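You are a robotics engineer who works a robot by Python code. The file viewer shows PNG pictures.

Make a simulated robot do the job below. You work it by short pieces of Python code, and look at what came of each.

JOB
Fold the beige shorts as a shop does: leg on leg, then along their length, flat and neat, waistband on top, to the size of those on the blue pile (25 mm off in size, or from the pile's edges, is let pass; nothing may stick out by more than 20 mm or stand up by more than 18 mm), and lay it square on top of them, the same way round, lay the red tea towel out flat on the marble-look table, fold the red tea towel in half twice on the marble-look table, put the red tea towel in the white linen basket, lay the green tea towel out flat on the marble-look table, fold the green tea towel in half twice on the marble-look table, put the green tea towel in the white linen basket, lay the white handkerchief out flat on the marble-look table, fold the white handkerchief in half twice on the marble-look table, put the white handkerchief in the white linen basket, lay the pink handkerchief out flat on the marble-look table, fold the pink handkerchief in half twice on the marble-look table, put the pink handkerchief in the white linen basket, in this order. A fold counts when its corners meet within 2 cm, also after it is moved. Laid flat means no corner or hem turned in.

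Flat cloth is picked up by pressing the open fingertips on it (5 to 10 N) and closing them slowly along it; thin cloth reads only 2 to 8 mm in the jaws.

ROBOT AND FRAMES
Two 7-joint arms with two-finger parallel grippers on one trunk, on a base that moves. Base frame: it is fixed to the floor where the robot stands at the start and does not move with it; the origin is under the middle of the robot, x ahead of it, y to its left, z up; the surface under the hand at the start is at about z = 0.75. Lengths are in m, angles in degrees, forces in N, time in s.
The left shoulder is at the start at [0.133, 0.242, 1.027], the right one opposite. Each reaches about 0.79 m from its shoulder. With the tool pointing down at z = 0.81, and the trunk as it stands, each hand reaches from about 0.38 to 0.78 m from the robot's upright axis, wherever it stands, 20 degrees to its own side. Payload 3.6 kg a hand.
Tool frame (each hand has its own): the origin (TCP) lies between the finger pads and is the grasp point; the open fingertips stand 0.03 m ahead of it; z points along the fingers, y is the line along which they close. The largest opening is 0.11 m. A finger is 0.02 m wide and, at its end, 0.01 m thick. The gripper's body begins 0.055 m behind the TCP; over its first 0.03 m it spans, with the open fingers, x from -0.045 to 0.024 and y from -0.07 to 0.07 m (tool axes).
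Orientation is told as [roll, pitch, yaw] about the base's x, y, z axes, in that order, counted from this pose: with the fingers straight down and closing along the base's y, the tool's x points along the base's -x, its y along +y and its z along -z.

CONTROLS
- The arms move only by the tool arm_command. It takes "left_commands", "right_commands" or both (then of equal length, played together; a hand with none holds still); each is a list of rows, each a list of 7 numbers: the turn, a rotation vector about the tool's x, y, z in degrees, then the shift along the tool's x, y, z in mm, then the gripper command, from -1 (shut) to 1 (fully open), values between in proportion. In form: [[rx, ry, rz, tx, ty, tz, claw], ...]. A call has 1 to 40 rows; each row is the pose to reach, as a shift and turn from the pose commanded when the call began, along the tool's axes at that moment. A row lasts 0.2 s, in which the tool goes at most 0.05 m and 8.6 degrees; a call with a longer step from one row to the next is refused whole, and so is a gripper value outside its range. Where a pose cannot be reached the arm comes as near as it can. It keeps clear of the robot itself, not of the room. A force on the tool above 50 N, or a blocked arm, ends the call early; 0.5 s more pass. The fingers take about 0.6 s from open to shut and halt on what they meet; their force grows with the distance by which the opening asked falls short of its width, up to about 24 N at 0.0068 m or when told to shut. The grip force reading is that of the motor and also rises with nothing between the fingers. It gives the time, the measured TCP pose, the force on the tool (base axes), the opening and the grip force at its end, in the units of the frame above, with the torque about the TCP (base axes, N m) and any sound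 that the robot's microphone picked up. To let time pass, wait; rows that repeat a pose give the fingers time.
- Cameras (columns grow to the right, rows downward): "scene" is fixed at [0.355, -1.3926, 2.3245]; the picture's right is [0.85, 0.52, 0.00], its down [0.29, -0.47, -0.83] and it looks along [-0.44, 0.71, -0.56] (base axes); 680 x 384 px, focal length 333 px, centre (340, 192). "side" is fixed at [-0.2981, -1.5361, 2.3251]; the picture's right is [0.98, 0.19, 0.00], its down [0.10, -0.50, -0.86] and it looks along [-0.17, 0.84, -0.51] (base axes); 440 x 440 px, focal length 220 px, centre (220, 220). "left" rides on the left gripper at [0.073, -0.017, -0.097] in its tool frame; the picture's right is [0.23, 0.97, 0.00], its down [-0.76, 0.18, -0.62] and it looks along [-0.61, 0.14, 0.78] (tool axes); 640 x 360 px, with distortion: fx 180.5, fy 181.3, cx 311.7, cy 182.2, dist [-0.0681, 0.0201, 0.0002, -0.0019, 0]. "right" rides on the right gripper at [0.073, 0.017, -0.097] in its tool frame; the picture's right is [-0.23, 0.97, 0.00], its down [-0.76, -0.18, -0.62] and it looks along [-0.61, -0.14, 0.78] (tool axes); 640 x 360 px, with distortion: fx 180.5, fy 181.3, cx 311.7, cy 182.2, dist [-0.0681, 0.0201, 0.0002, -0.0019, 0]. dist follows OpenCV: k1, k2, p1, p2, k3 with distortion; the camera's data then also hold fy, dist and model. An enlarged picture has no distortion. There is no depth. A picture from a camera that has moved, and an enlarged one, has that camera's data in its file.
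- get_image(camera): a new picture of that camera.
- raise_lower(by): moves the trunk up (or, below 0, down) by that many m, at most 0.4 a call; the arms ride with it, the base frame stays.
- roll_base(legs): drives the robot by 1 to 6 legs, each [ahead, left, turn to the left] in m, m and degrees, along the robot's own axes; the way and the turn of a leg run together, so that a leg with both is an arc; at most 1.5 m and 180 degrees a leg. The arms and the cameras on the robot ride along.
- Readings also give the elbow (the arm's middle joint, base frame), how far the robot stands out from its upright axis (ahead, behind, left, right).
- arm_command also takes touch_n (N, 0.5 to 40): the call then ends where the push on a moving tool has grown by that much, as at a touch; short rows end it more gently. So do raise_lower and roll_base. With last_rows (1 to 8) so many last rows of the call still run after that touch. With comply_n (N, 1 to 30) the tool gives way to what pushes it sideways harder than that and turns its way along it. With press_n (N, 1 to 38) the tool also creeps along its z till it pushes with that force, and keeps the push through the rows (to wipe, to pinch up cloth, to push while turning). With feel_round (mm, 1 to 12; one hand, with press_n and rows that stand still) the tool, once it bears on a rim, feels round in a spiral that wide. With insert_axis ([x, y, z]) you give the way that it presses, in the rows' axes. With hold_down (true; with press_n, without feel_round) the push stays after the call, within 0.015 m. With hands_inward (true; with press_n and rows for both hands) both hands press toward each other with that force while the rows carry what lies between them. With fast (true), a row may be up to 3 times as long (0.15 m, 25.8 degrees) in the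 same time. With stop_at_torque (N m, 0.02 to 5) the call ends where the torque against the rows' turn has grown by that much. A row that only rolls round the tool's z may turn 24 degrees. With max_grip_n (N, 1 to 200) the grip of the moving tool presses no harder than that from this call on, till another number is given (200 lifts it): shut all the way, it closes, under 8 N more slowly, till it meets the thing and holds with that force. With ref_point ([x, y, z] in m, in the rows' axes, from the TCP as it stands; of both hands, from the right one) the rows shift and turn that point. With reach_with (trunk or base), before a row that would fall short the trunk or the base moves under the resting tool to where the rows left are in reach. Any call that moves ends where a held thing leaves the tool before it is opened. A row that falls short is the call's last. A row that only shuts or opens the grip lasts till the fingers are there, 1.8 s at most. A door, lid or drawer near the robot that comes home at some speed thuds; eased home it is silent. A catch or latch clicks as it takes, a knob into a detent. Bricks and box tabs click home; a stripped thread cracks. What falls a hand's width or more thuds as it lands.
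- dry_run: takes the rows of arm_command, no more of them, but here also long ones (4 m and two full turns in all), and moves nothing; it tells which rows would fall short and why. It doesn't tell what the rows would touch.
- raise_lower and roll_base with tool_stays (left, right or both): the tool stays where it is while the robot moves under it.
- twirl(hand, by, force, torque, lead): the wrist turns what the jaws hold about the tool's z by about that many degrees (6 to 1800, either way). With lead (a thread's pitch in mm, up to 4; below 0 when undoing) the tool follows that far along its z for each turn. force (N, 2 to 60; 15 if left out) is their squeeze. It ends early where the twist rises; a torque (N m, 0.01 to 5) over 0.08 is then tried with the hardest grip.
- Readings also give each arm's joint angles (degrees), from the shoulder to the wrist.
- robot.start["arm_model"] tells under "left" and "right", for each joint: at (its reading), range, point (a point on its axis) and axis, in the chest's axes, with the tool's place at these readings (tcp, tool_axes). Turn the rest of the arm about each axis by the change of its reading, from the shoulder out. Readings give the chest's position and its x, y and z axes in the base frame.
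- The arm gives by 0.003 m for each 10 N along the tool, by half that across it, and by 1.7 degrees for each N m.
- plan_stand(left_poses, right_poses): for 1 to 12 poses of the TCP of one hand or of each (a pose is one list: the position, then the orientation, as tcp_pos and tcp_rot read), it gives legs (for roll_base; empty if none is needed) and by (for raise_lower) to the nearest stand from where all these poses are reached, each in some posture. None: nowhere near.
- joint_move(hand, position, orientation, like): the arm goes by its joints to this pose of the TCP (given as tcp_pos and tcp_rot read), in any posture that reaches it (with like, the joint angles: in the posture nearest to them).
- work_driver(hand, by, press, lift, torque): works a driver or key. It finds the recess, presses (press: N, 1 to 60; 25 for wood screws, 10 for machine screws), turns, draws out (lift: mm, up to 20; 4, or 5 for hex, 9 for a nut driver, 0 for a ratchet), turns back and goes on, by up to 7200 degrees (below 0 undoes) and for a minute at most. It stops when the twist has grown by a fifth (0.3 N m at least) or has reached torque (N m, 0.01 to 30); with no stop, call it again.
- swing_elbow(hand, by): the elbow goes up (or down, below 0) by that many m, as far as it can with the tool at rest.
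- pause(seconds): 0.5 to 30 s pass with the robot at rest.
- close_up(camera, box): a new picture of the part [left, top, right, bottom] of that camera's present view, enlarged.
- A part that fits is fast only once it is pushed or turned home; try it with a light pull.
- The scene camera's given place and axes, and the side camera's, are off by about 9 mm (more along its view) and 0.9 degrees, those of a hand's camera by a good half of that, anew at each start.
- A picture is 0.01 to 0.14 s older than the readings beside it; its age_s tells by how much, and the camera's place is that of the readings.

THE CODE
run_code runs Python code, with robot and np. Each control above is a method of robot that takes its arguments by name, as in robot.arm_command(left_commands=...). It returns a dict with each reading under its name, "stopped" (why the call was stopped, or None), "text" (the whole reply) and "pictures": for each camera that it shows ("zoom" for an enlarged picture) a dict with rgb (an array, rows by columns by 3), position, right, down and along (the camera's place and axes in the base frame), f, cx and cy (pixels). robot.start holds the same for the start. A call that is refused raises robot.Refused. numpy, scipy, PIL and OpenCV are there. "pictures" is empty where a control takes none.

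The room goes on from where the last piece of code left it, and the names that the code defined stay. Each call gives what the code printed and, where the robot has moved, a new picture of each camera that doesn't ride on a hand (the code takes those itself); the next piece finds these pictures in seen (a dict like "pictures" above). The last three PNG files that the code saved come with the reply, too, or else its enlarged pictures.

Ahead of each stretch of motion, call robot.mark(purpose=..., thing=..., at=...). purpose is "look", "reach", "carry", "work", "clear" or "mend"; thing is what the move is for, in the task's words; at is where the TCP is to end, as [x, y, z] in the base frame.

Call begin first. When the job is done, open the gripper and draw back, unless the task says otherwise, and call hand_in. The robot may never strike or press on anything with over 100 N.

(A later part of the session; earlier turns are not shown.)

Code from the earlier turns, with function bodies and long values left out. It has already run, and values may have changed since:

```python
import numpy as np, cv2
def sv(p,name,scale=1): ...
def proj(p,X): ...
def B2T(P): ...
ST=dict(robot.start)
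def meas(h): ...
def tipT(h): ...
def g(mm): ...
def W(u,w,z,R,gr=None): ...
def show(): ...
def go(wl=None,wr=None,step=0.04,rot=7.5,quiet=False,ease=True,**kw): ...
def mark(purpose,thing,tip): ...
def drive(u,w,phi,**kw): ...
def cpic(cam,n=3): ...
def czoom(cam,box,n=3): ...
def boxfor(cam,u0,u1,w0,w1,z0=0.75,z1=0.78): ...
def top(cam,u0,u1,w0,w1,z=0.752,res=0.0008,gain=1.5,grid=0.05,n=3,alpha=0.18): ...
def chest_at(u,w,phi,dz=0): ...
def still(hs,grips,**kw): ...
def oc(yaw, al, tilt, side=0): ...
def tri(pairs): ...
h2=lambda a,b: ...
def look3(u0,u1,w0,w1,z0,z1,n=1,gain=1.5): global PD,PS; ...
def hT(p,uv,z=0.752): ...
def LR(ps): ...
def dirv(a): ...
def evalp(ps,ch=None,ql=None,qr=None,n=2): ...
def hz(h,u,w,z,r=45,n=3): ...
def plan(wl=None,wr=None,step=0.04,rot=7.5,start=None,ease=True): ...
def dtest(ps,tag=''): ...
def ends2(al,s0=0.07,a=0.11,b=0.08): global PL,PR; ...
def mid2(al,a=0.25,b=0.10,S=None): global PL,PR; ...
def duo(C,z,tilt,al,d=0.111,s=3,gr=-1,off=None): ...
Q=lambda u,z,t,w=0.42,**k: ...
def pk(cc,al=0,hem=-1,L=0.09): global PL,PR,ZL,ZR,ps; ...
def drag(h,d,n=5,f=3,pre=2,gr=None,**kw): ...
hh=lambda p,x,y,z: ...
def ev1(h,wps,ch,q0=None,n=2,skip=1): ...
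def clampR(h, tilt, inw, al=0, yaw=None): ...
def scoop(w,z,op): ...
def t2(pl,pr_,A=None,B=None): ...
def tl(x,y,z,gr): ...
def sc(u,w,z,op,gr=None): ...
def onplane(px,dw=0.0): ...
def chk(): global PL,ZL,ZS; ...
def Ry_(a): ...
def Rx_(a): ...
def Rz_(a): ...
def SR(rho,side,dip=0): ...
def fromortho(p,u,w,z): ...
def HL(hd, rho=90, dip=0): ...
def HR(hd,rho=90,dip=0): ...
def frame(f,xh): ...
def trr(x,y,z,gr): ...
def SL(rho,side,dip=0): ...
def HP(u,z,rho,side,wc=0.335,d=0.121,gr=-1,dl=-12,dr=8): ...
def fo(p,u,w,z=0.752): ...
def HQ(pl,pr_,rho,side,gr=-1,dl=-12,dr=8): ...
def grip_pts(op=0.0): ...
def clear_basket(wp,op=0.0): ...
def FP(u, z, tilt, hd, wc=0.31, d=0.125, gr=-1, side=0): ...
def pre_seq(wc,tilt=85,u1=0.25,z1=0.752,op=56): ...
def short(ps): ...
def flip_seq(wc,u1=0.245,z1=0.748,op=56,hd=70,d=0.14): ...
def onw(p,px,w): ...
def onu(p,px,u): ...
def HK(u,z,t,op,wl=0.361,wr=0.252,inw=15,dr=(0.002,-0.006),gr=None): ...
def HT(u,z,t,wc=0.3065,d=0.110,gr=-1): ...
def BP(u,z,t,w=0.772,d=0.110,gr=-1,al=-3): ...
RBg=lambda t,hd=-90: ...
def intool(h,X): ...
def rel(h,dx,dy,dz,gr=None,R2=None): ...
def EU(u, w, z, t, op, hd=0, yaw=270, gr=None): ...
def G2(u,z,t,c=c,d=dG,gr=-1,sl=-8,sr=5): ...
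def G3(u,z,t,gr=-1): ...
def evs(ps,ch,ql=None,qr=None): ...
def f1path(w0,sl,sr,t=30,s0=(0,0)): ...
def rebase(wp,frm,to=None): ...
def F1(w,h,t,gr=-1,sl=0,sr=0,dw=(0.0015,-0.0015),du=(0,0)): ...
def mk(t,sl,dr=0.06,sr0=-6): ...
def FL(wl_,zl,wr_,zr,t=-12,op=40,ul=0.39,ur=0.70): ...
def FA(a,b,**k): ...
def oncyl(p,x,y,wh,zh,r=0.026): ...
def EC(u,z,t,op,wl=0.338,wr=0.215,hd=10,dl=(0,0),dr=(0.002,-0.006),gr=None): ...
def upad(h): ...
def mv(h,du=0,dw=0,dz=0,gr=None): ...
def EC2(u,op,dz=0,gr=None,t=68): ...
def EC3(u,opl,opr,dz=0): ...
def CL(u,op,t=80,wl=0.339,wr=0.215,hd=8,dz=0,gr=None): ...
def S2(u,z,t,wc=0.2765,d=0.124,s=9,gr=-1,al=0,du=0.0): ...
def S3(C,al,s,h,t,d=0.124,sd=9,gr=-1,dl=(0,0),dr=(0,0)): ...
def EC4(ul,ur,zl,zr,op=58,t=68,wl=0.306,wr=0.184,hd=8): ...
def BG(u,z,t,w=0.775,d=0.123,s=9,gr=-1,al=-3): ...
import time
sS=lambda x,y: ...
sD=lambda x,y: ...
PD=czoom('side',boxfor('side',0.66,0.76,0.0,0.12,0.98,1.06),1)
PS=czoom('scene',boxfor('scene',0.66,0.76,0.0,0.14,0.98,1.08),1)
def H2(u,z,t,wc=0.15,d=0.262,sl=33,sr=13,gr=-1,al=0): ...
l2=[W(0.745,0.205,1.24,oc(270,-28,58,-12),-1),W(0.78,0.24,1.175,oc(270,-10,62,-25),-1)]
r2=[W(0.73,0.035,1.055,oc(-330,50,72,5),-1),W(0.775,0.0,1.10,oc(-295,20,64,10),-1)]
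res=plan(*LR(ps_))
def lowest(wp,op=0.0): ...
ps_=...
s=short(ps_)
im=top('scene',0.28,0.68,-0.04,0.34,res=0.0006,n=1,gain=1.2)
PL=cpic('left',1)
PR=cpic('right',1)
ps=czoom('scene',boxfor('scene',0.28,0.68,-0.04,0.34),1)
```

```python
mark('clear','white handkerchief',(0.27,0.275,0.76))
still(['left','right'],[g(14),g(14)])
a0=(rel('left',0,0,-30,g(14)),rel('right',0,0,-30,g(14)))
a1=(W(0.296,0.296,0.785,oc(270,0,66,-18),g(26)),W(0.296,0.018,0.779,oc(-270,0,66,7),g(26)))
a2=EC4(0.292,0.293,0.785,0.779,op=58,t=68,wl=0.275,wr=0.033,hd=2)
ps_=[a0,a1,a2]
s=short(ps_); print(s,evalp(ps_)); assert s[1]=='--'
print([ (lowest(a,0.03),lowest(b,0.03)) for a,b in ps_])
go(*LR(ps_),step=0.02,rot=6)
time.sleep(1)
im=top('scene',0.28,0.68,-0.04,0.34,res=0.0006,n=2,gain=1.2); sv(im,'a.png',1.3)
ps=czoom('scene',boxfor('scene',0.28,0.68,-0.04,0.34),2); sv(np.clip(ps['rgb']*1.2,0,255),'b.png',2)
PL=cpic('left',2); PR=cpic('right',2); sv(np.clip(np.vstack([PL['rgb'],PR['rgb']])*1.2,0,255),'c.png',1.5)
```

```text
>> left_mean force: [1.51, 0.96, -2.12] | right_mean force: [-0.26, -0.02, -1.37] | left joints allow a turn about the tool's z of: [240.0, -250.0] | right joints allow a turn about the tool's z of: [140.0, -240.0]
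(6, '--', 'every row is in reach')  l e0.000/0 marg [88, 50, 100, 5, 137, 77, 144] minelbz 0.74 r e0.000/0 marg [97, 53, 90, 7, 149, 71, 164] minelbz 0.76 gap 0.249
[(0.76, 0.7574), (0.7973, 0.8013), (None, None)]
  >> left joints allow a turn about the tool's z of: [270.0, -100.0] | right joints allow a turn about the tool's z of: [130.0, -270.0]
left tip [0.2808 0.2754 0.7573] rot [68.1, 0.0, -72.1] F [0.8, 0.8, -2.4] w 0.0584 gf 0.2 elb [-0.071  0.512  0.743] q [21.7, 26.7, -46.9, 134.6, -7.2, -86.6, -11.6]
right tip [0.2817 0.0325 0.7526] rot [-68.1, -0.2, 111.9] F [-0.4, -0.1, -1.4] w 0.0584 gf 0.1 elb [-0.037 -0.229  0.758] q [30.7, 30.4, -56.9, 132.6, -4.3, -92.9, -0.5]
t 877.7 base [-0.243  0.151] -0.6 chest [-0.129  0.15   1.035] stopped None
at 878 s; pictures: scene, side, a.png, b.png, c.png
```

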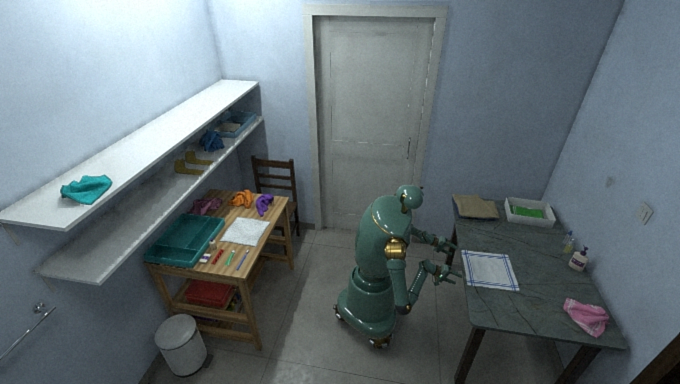

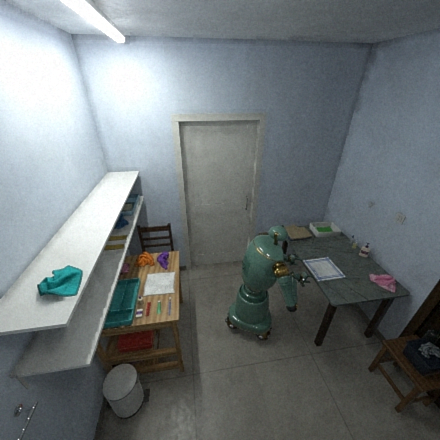

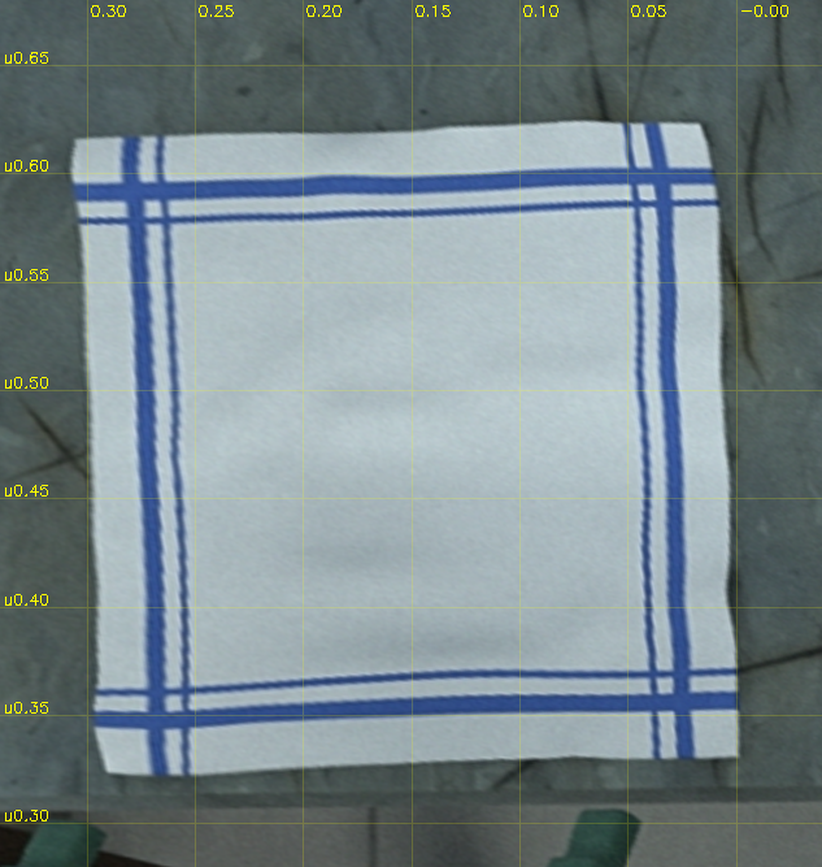

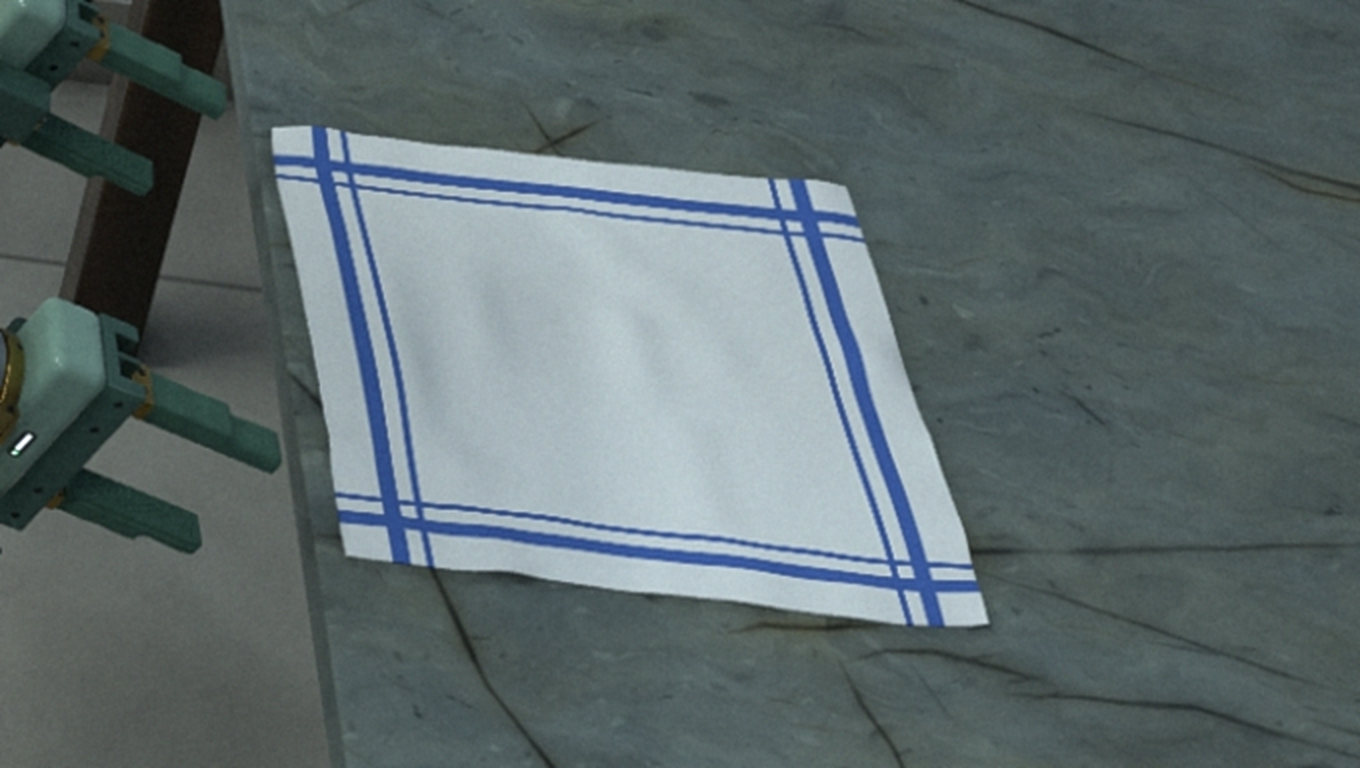

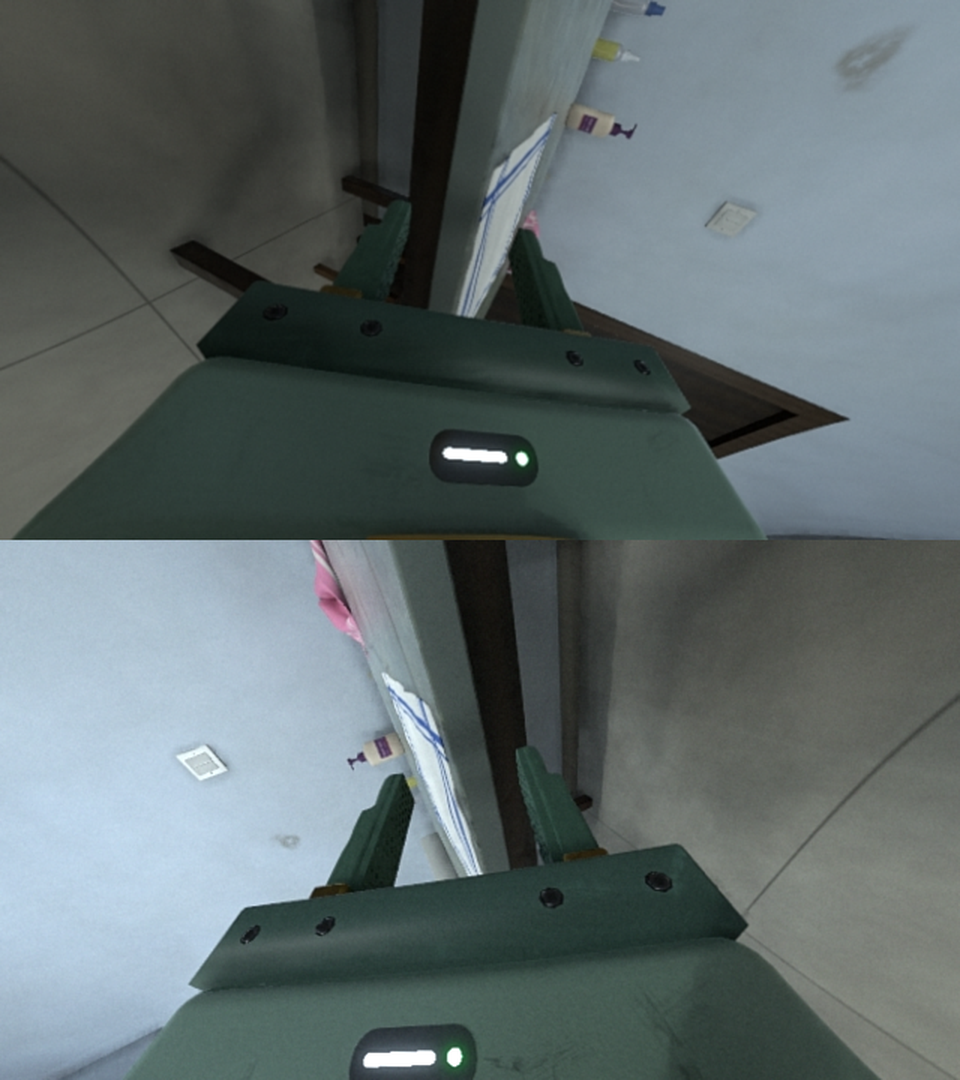

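```python
ZL=hz('left',0.325,0.27,0.757,r=40); ZR=hz('right',0.33,0.03,0.751,r=40)
sv(np.clip(ZL['rgb']*1.3,0,255),'a.png',2); sv(np.clip(ZR['rgb']*1.3,0,255),'b.png',2)
for p_ in((272,128),(345,555),(846,186),(989,625)): print(np.round(hT(ps,p_,0.751),4))
for h in('left','right'):
    p,R=meas(h); y=R[:,1]*np.sign(R[2,1]); 
    for sx in(-0.01,0.01): print(h,sx,np.round(np.array(proj(ps,p+0.03*R[:,2]+y*0.029+sx*R[:,0]))*2))
```

```text
[0.3245 0.2912 0.751 ]
[ 3.314e-01 -3.000e-04  7.510e-01]
[0.617  0.3062 0.751 ]
[0.6238 0.0165 0.751 ]
left -0.01 [224. 108.]
left 0.01 [222.  82.]
right -0.01 [264. 434.]
right 0.01 [269. 466.]
at 878 s; pictures: a.png, b.png
```

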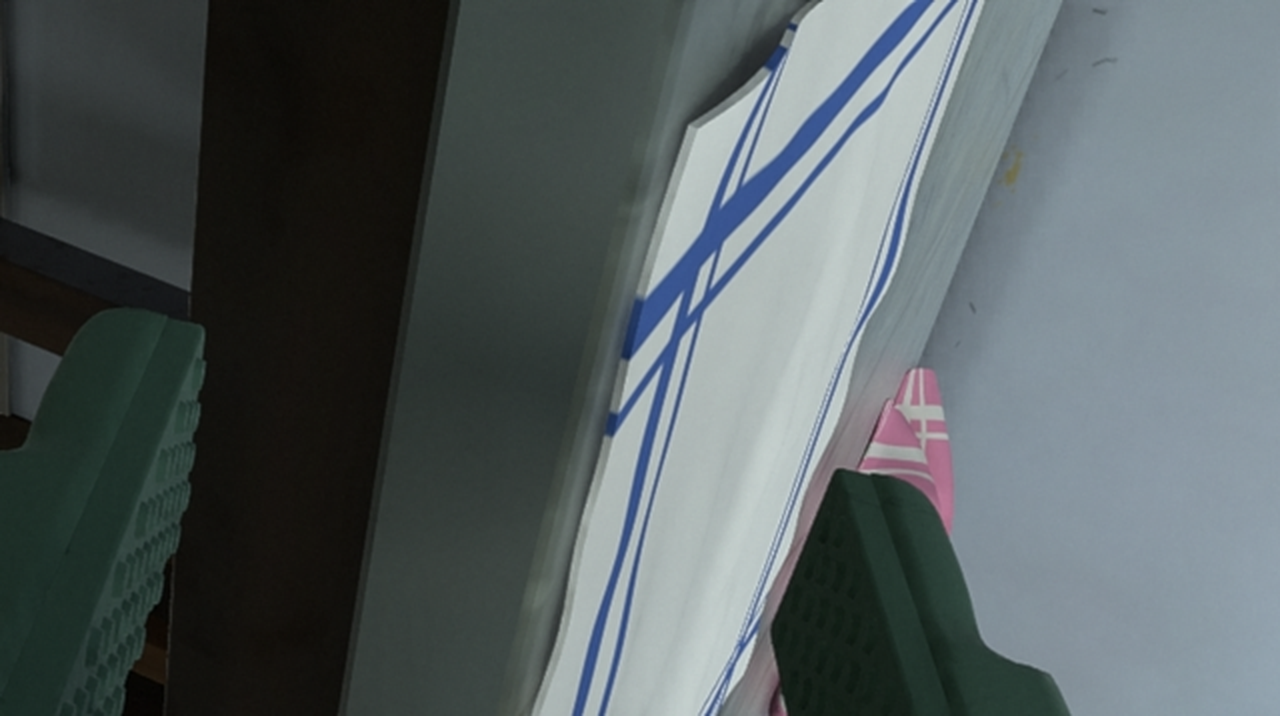

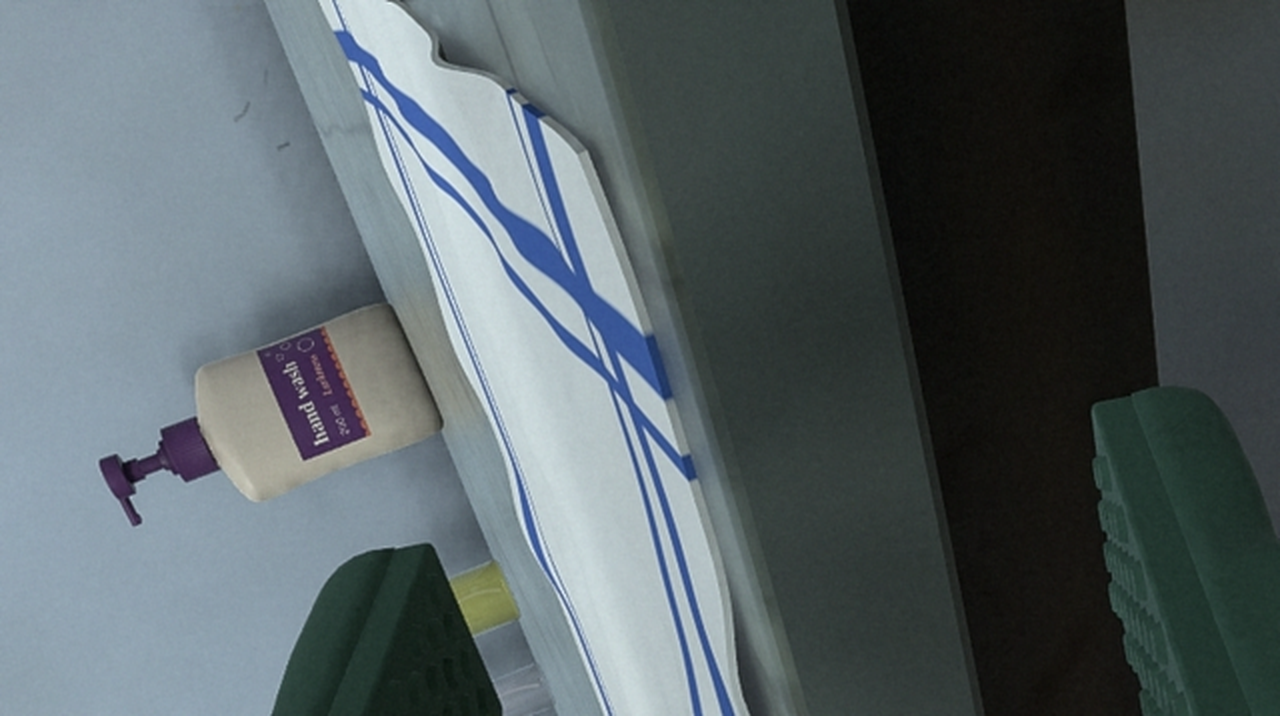

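```python
print('L corner',t2((692,126),(272,128),ZL,ps),hT(ZL,(692,126),0.758),onu(ZL,(692,126),0.323))
print('L stripe',t2((636,328),(275,160),ZL,ps),hT(ZL,(636,328),0.758),onu(ZL,(636,328),0.323))
print('R corner',t2((584,153),(345,555),ZR,ps),hT(ZR,(584,153),0.7515),onu(ZR,(584,153),0.331))
print('R stripe',t2((657,367),(340,517),ZR,ps),hT(ZR,(657,367),0.7515),onu(ZR,(657,367),0.331))
print('edgeL',onu(ZL,(600,350),0.314),'edgeR',onu(ZR,(685,300),0.3155))
```

```text
L corner (array([0.3264, 0.2957, 0.7516]), array([3.6, 3.6])) [0.30995719 0.30356314 0.758     ] [0.323  0.2993 0.7552]
L stripe (array([0.326 , 0.2712, 0.7519]), array([4., 4.])) [0.31219566 0.28066917 0.758     ] [0.323  0.2756 0.7557]
R corner (array([0.3322, 0.0042, 0.7492]), array([2.1, 2.1])) [0.32703853 0.00425202 0.7515    ] [0.331  0.0054 0.7508]
R stripe (array([0.3324, 0.0292, 0.7482]), array([2.5, 2.5])) [0.32275917 0.02705481 0.7515    ] [0.331  0.0308 0.7499]
edgeL [0.314  0.2758 0.7544] edgeR [0.3155 0.018  0.748 ]
at 878 s; pictures: none, as the robot has not moved
```

```python
wl_,wr_=0.277,0.027
ps_=[EC4(0.318,0.322,0.772,0.766,wl=wl_,wr=wr_,hd=2),EC4(0.344,0.351,0.763,0.7565,wl=wl_,wr=wr_,hd=2)]
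s=short(ps_); print(s); assert s[1]=='--'
mark('reach','white handkerchief near hem',(0.344,wl_,0.757))
go(*LR(ps_),step=0.015,quiet=True)
F0={h:np.array(ST[h+'_force']) for h in('left','right')}; print(F0,upad('left'),upad('right'))
r=go([mv('left',dz=-7.5)],[mv('right',dz=-8.5)],step=0.0014,ease=False,touch_n=2,quiet=True)
print(r['stopped'],upad('left'),upad('right'),{h:np.round(np.array(ST[h+'_force'])-F0[h],1) for h in F0})
```

```text
(3, '--', 'every row is in reach')
  >> left joints allow a turn about the tool's z of: [260.0, -100.0] | right joints allow a turn about the tool's z of: [130.0, -260.0]
{'left': array([ 0.9,  0.7, -2.6]), 'right': array([-0.2, -0.2, -1.3])} [0.3446 0.2773 0.7634] [0.3517 0.0272 0.7558]
  >> left joints allow a turn about the tool's z of: [260.0, -100.0] | right joints allow a turn about the tool's z of: [130.0, -260.0] | stopped in row 7 (right hand): the force on the tool changed by as much as was asked; the commanded pose now lies on the row's line, as far along as the tool got
stopped in row 7 (right hand): the force on the tool changed by as much as was asked; the commanded pose now lies on the row's line, as far along as the tool got [0.3448 0.2777 0.7564] [0.3522 0.027  0.7491] {'left': array([0. , 0.2, 0.2]), 'right': array([-0.4, -0.2,  2.2])}
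at 882 s; pictures: scene, side
```

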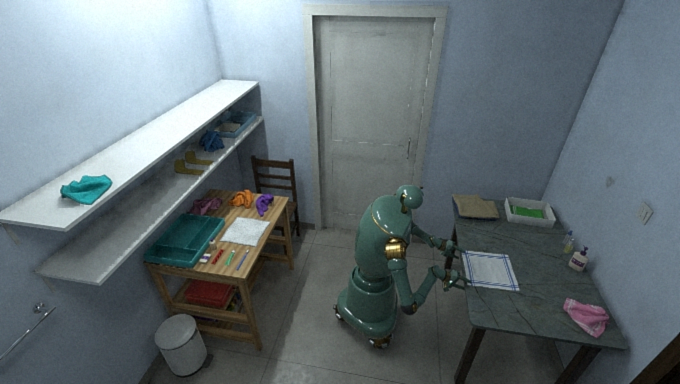

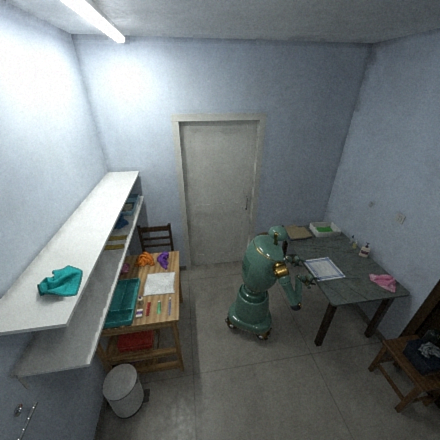

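```python
r=go([mv('left',dz=-4)],None,step=0.001,ease=False,touch_n=2,quiet=True)
print(r['stopped'],upad('left'),upad('right'),{h:np.round(np.array(ST[h+'_force'])-F0[h],1) for h in F0})
```

```text
>> left joints allow a turn about the tool's z of: [260.0, -100.0] | stopped in row 3 (left hand): the force on the tool changed by as much as was asked; the commanded pose now lies on the row's line, as far along as the tool got
stopped in row 3 (left hand): the force on the tool changed by as much as was asked; the commanded pose now lies on the row's line, as far along as the tool got [0.3454 0.2781 0.7557] [0.3516 0.0267 0.749 ] {'left': array([-0.4, -0.1,  2.2]), 'right': array([0.3, 0.3, 2.1])}
at 883 s; pictures: scene, side
```

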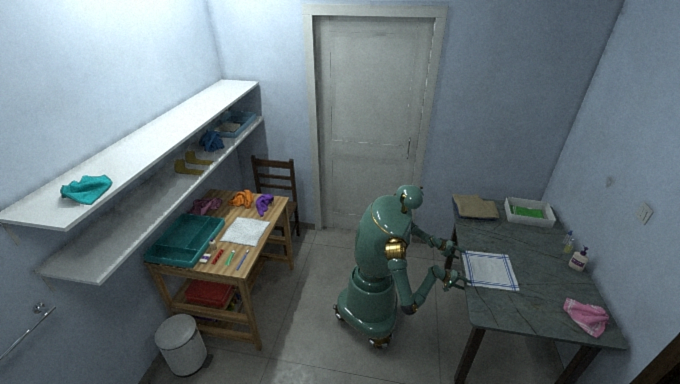

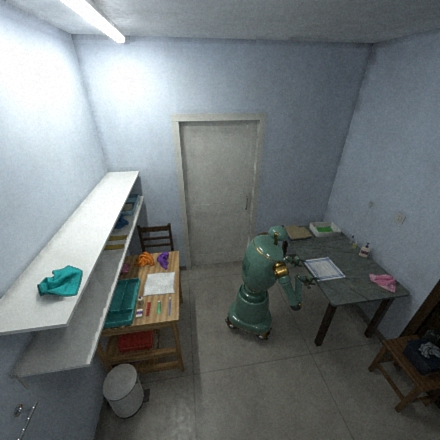

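```python
mark('work','white handkerchief, slide hem to the edge',(0.319,wl_,0.757))
go([mv('left',du=-26,dz=-0.7)],[mv('right',du=-31,dz=-0.7)],step=0.006,quiet=True)
print(upad('left'),upad('right'),{h:np.round(np.array(ST[h+'_force'])-F0[h],1) for h in F0})
ZL=hz('left',0.31,0.275,0.752,r=45); ZR=hz('right',0.31,0.03,0.747,r=45)
sv(np.clip(ZL['rgb']*1.3,0,255),'a.png',2); sv(np.clip(ZR['rgb']*1.3,0,255),'b.png',2)
ps=czoom('scene',boxfor('scene',0.26,0.66,-0.04,0.34),2); sv(np.clip(ps['rgb']*1.2,0,255),'c.png',2)
```

```text
  >> left joints allow a turn about the tool's z of: [260.0, -100.0] | right joints allow a turn about the tool's z of: [140.0, -260.0]
[0.3195 0.2779 0.7555] [0.321  0.0267 0.7491] {'left': array([0.6, 0.3, 1.8]), 'right': array([0.3, 0.1, 2. ])}
at 885 s; pictures: scene, side, a.png, b.png, c.png
```

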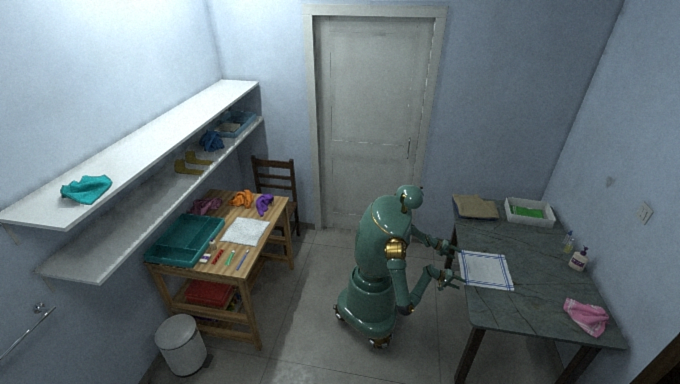

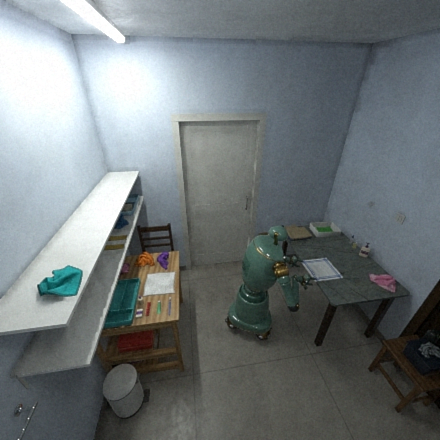

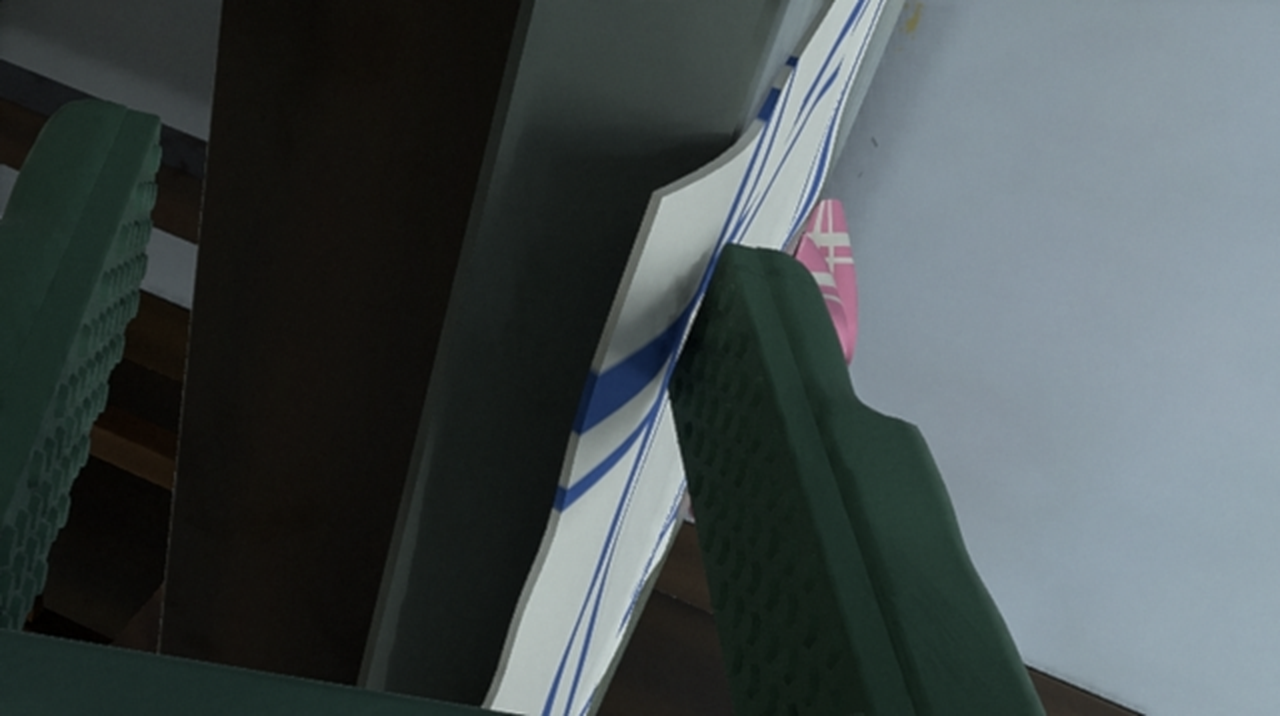

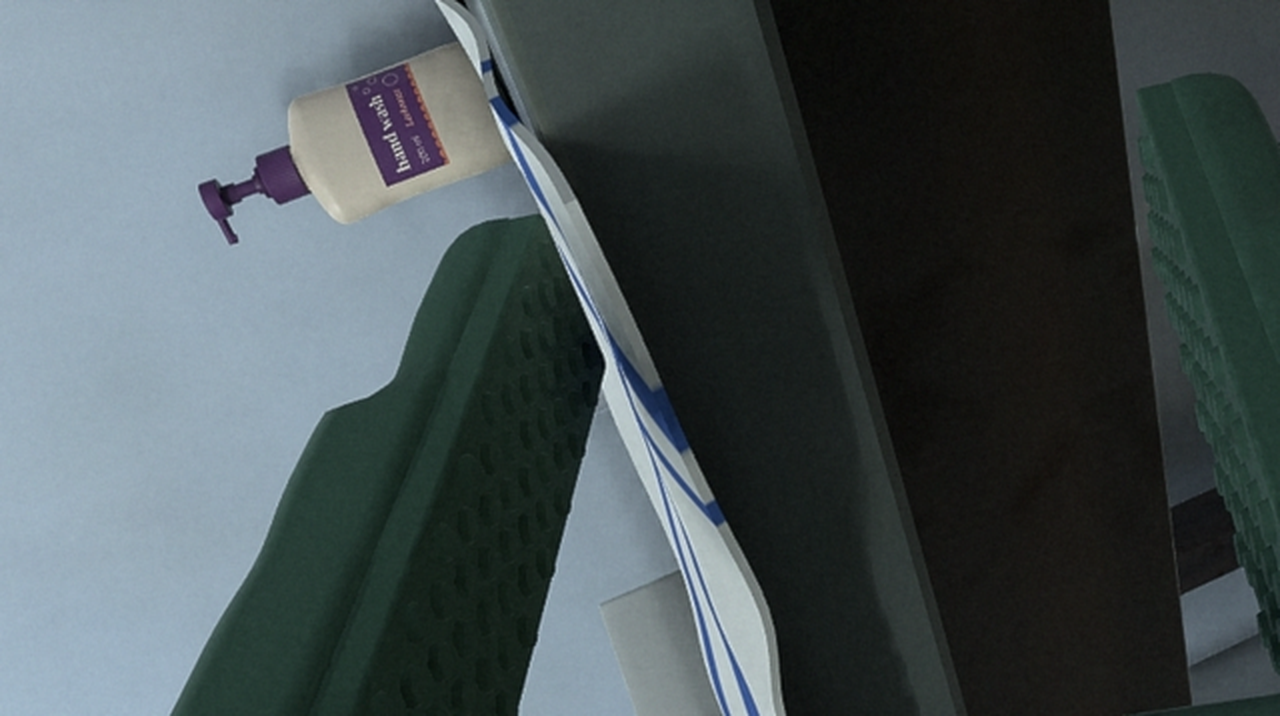

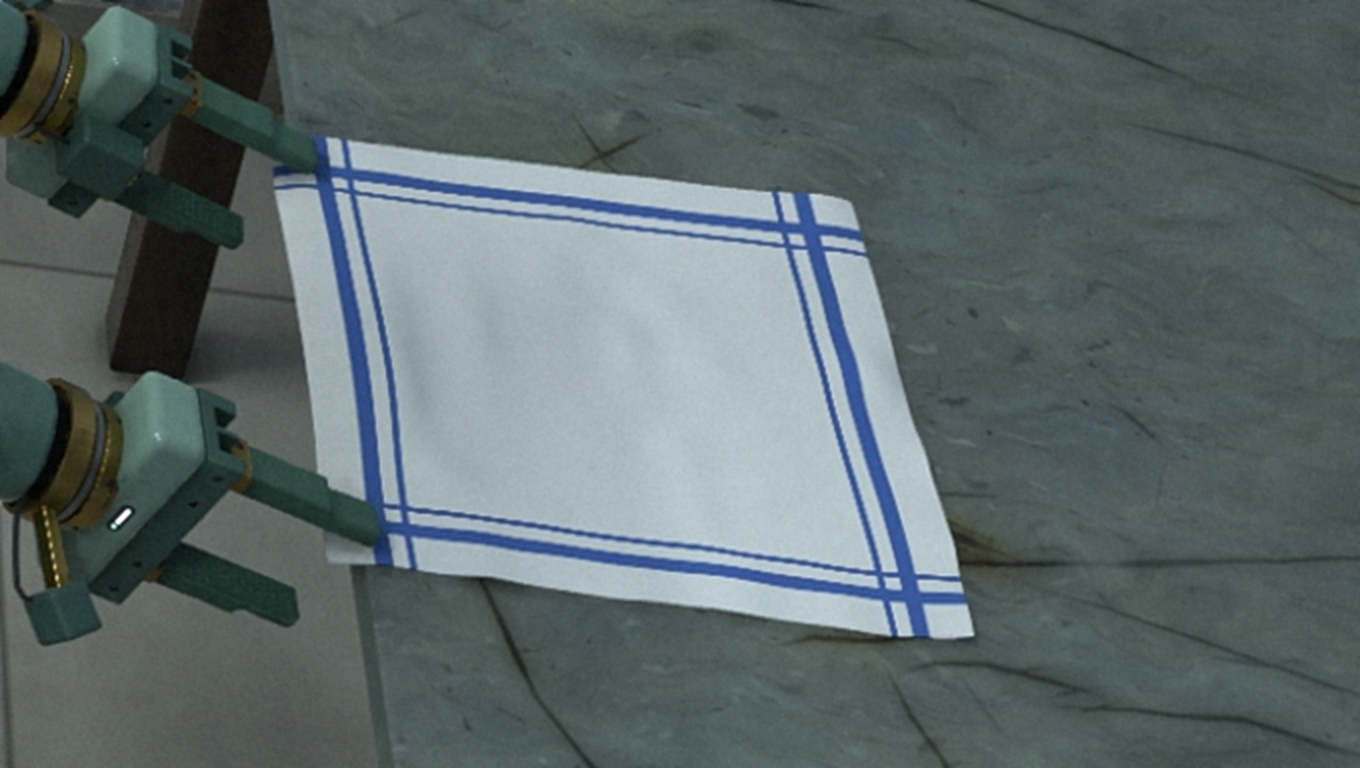

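```python
ps_=[EC4(0.318,0.3195,0.762,0.7555,wl=wl_,wr=wr_,hd=2),CL(0.3105,58,80,wl_,wr_,hd=2,dz=-0.001)]
s=short(ps_); print(s); assert s[1]=='--'
mark('reach','white handkerchief near corners',(0.3105,wl_,0.757))
go(*LR(ps_),step=0.015,rot=5,quiet=True)
print({h:np.round(np.array(ST[h+'_force'])-F0[h],1) for h in F0},tipT('left'),tipT('right'))
ZL=hz('left',0.31,0.275,0.756,r=55,n=1); ZR=hz('right',0.31,0.03,0.75,r=55,n=1)
sv(np.clip(np.vstack([ZL['rgb'],ZR['rgb']])*1.3,0,255),'a.png',1.5)
```

```text
(3, '--', 'every row is in reach')
  >> left joints allow a turn about the tool's z of: [270.0, -130.0] | right joints allow a turn about the tool's z of: [170.0, -270.0]
{'left': array([ 0.3,  0.1, -0.5]), 'right': array([-0.1,  0.3, -0.2])} [0.30996836 0.27646577 0.75548749] [0.31105216 0.02750281 0.74879372]
at 886 s; pictures: scene, side, a.png
```

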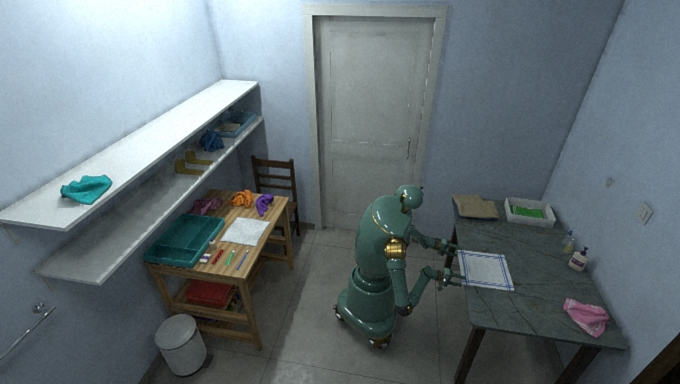

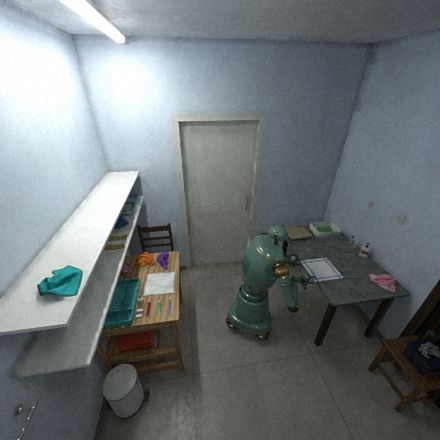

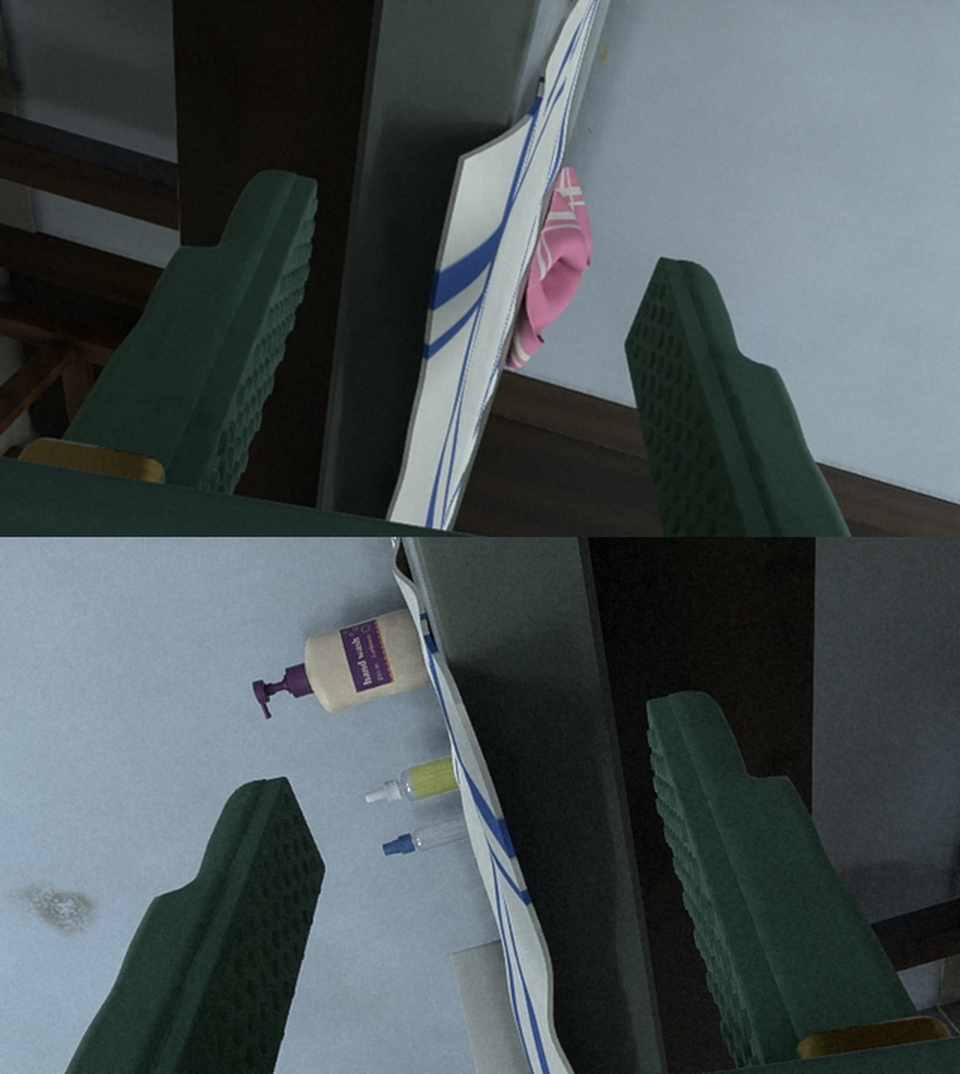

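```python
still(['left','right'],[g(42),g(30),g(21),g(14),-1]); show()
ZL=hz('left',0.31,0.275,0.756,r=45,n=1); ZR=hz('right',0.31,0.03,0.75,r=45,n=1)
sv(np.clip(np.vstack([ZL['rgb'],ZR['rgb']])*1.4,0,255),'a.png',1.5)
ps=czoom('scene',boxfor('scene',0.26,0.46,-0.04,0.34),2); sv(np.clip(ps['rgb']*1.2,0,255),'c.png',2)
```

```text
>> left_mean force: [1.25, 0.65, -3.0] | right_mean force: [-0.19, -0.1, -1.27] | left joints allow a turn about the tool's z of: [270.0, -130.0] | right joints allow a turn about the tool's z of: [170.0, -270.0]
left tip [0.3103 0.2762 0.7553] rot [80.1, -0.1, -72.2] F [1.2, 0.7, -3.0] w 0.002 gf 24.0 elb [-0.068  0.521  0.747] q [22.4, 28.4, -48.8, 125.3, -27.4, -71.0, -3.6]
right tip [0.3114 0.0274 0.749 ] rot [-80.1, -0.2, 112.2] F [-0.2, 0.0, -1.4] w 0.002 gf 24.4 elb [-0.032 -0.24   0.765] q [32.2, 32.8, -60.4, 123.3, -24.1, -79.2, 7.9]
t 888.2 base [-0.243  0.151] -0.6 chest [-0.129  0.15   1.035] stopped None
at 888 s; pictures: scene, side, a.png, c.png
```

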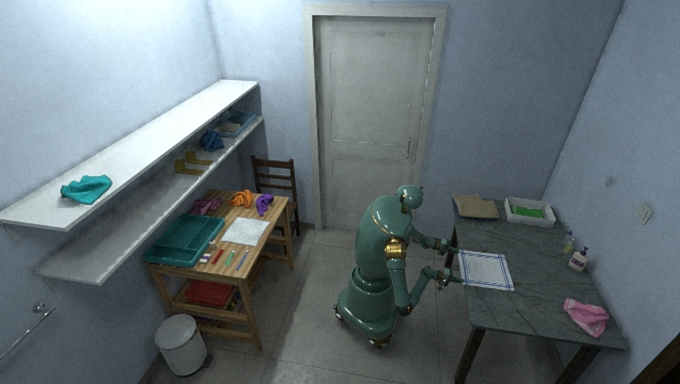

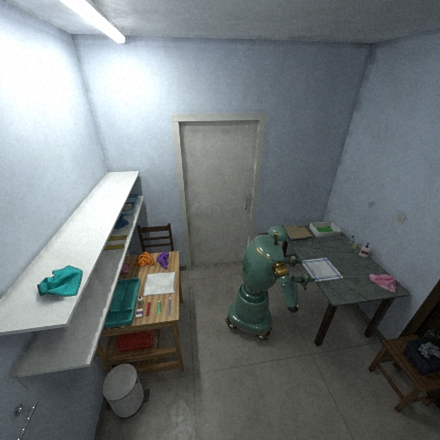

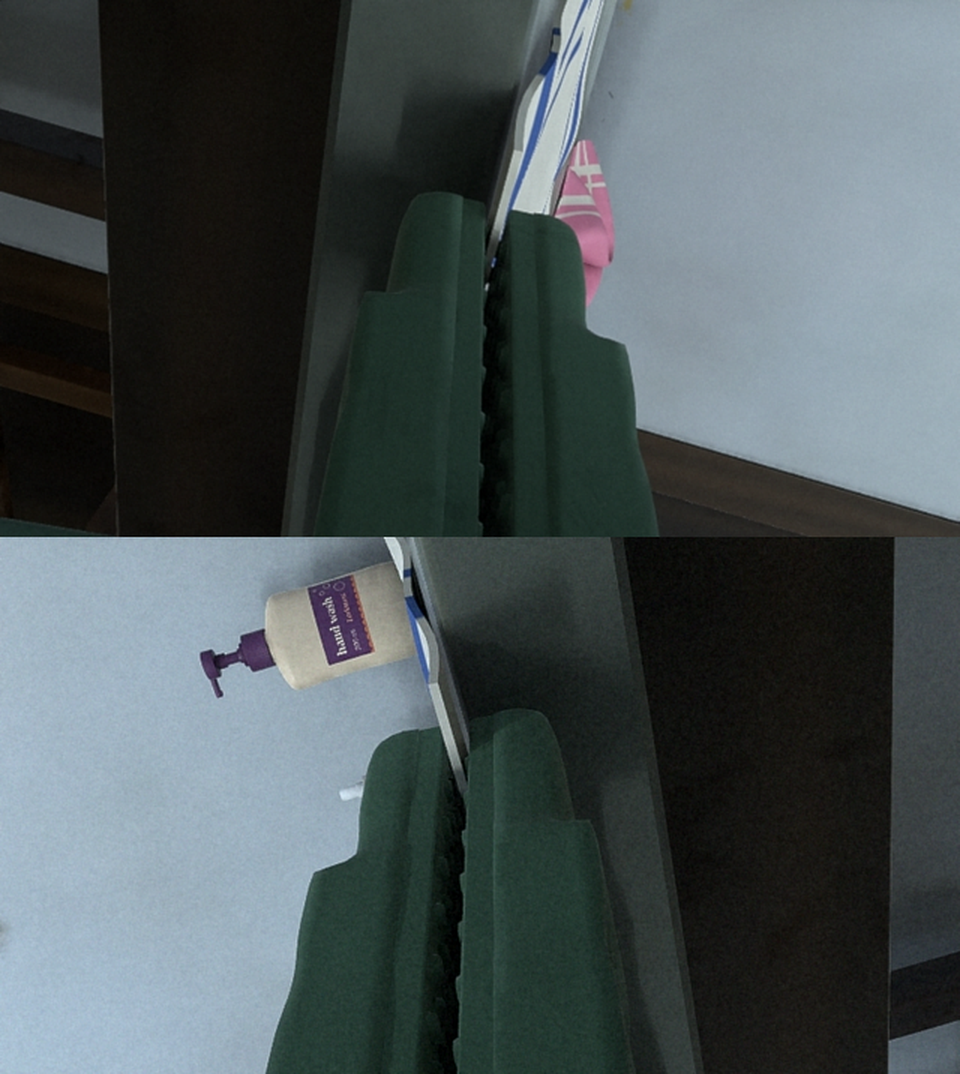

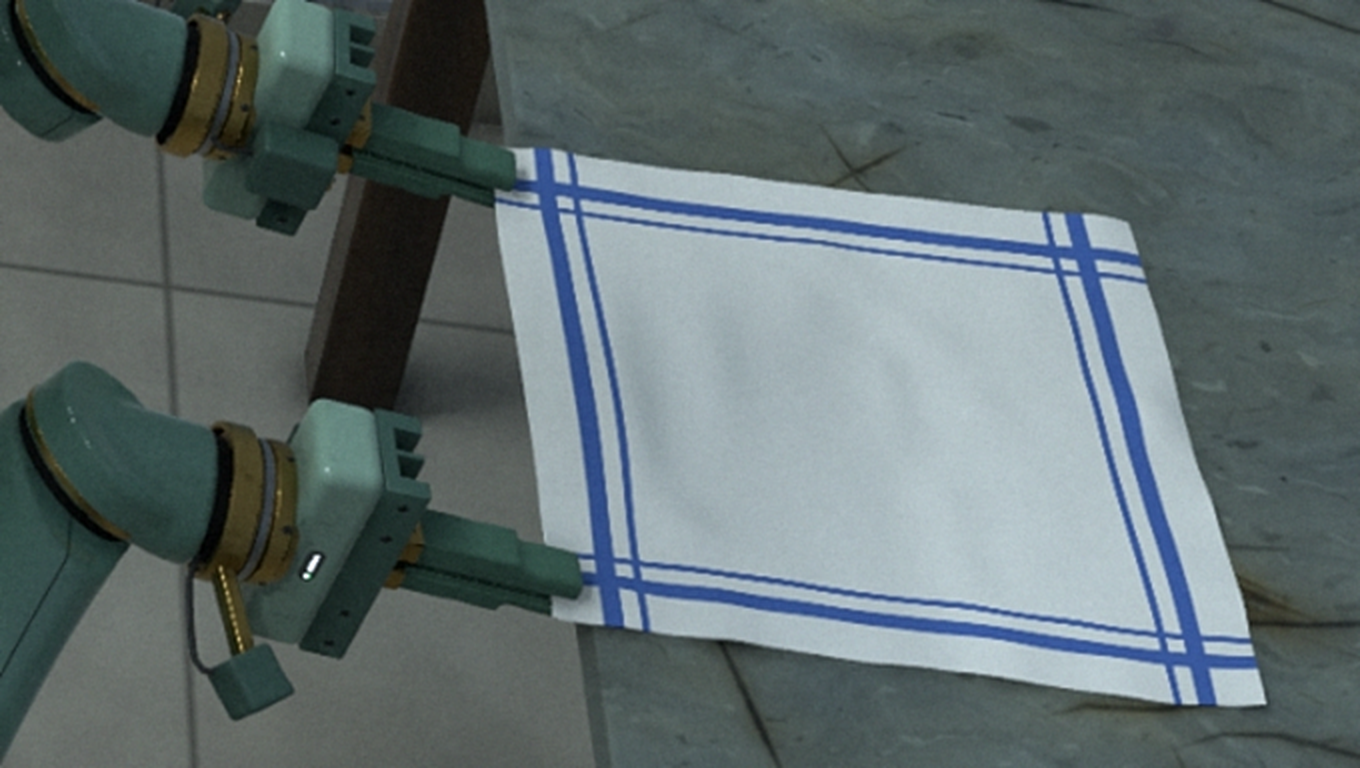

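```python
dH=0.249; uc=0.476
def K1(w,h,t,uc=uc,d=dH,sd=0,gr=-1,al=90,dl=(0,0),dr=(0,0)):
    c=np.array([uc,w]); n=dirv(al+90)
    return (W(*(c+n*d/2+np.array(dl)),0.7555+h,oc(270,al,t,-sd),gr),W(*(c-n*d/2+np.array(dr)),0.749+h,oc(-270,al,t,sd),gr))
def foldpath(wh):
    A=[K1(wh-0.035,0.315,50),K1(wh-0.012,0.283,50),K1(wh+0.04,0.262,50),K1(wh+0.10,0.232,50),K1(wh+0.155,0.19,48),K1(wh+0.195,0.14,46)]
    B=[K1(wh+0.012+s,h,46) for s,h in((0.10,0.118),(0.068,0.094),(0.04,0.063),(0.022,0.041),(0.011,0.028),(0.004,0.018))]
    return A,B
ql=[107,34,-53,82,92,-69,-47]; qr=[101,22,-42,88,70,-98,-24]
for base,wh in(((0.065,-0.035,59),0.24),((-0.05,-0.08,50),0.2),((-0.05,-0.1,55),0.2),((-0.02,-0.12,60),0.2),((-0.1,-0.1,45),0.2),((-0.1,-0.1,55),0.2),((-0.02,-0.05,50),0.25),((-0.02,-0.08,55),0.25)):
    A,B=foldpath(wh); print(base,wh,evs(A+B,chest_at(*base),ql,qr))
```

```text
(0.065, -0.035, 59) 0.24  l e0.015@0 marg [1, 1, 44, 43, 1, 1, 38] r e0.000@0 marg [83, 48, 129, 16, 26, 42, 95] gap 0.184
(-0.05, -0.08, 50) 0.2  l e0.038@0 marg [13, 1, 47, 64, 11, 1, 54] r e0.000@0 marg [85, 48, 116, 45, 36, 53, 80] gap 0.230
(-0.05, -0.1, 55) 0.2  l e0.045@0 marg [12, 1, 54, 64, 19, 1, 65] r e0.000@0 marg [89, 53, 118, 44, 36, 55, 80] gap 0.232
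(-0.02, -0.12, 60) 0.2  l e0.040@0 marg [9, 1, 55, 61, 20, 1, 68] r e0.000@0 marg [92, 58, 122, 36, 35, 58, 86] gap 0.231
(-0.1, -0.1, 45) 0.2  l e0.035@0 marg [23, 1, 49, 60, 14, 1, 65] r e0.000@10 marg [68, 30, 115, 18, 43, 49, 59] gap 0.181
(-0.1, -0.1, 55) 0.2  l e0.066@0 marg [16, 1, 57, 48, 30, 24, 88] r e0.000@0 marg [84, 50, 121, 51, 37, 50, 71] gap 0.219
(-0.02, -0.05, 50) 0.25  l e0.018@0 marg [14, 1, 42, 56, 2, 1, 48] r e0.000@0 marg [83, 46, 113, 40, 39, 55, 86] gap 0.233
(-0.02, -0.08, 55) 0.25  l e0.023@0 marg [15, 1, 47, 63, 13, 1, 59] r e0.000@0 marg [86, 49, 114, 40, 40, 56, 87] gap 0.237
at 888 s; pictures: none, as the robot has not moved
```

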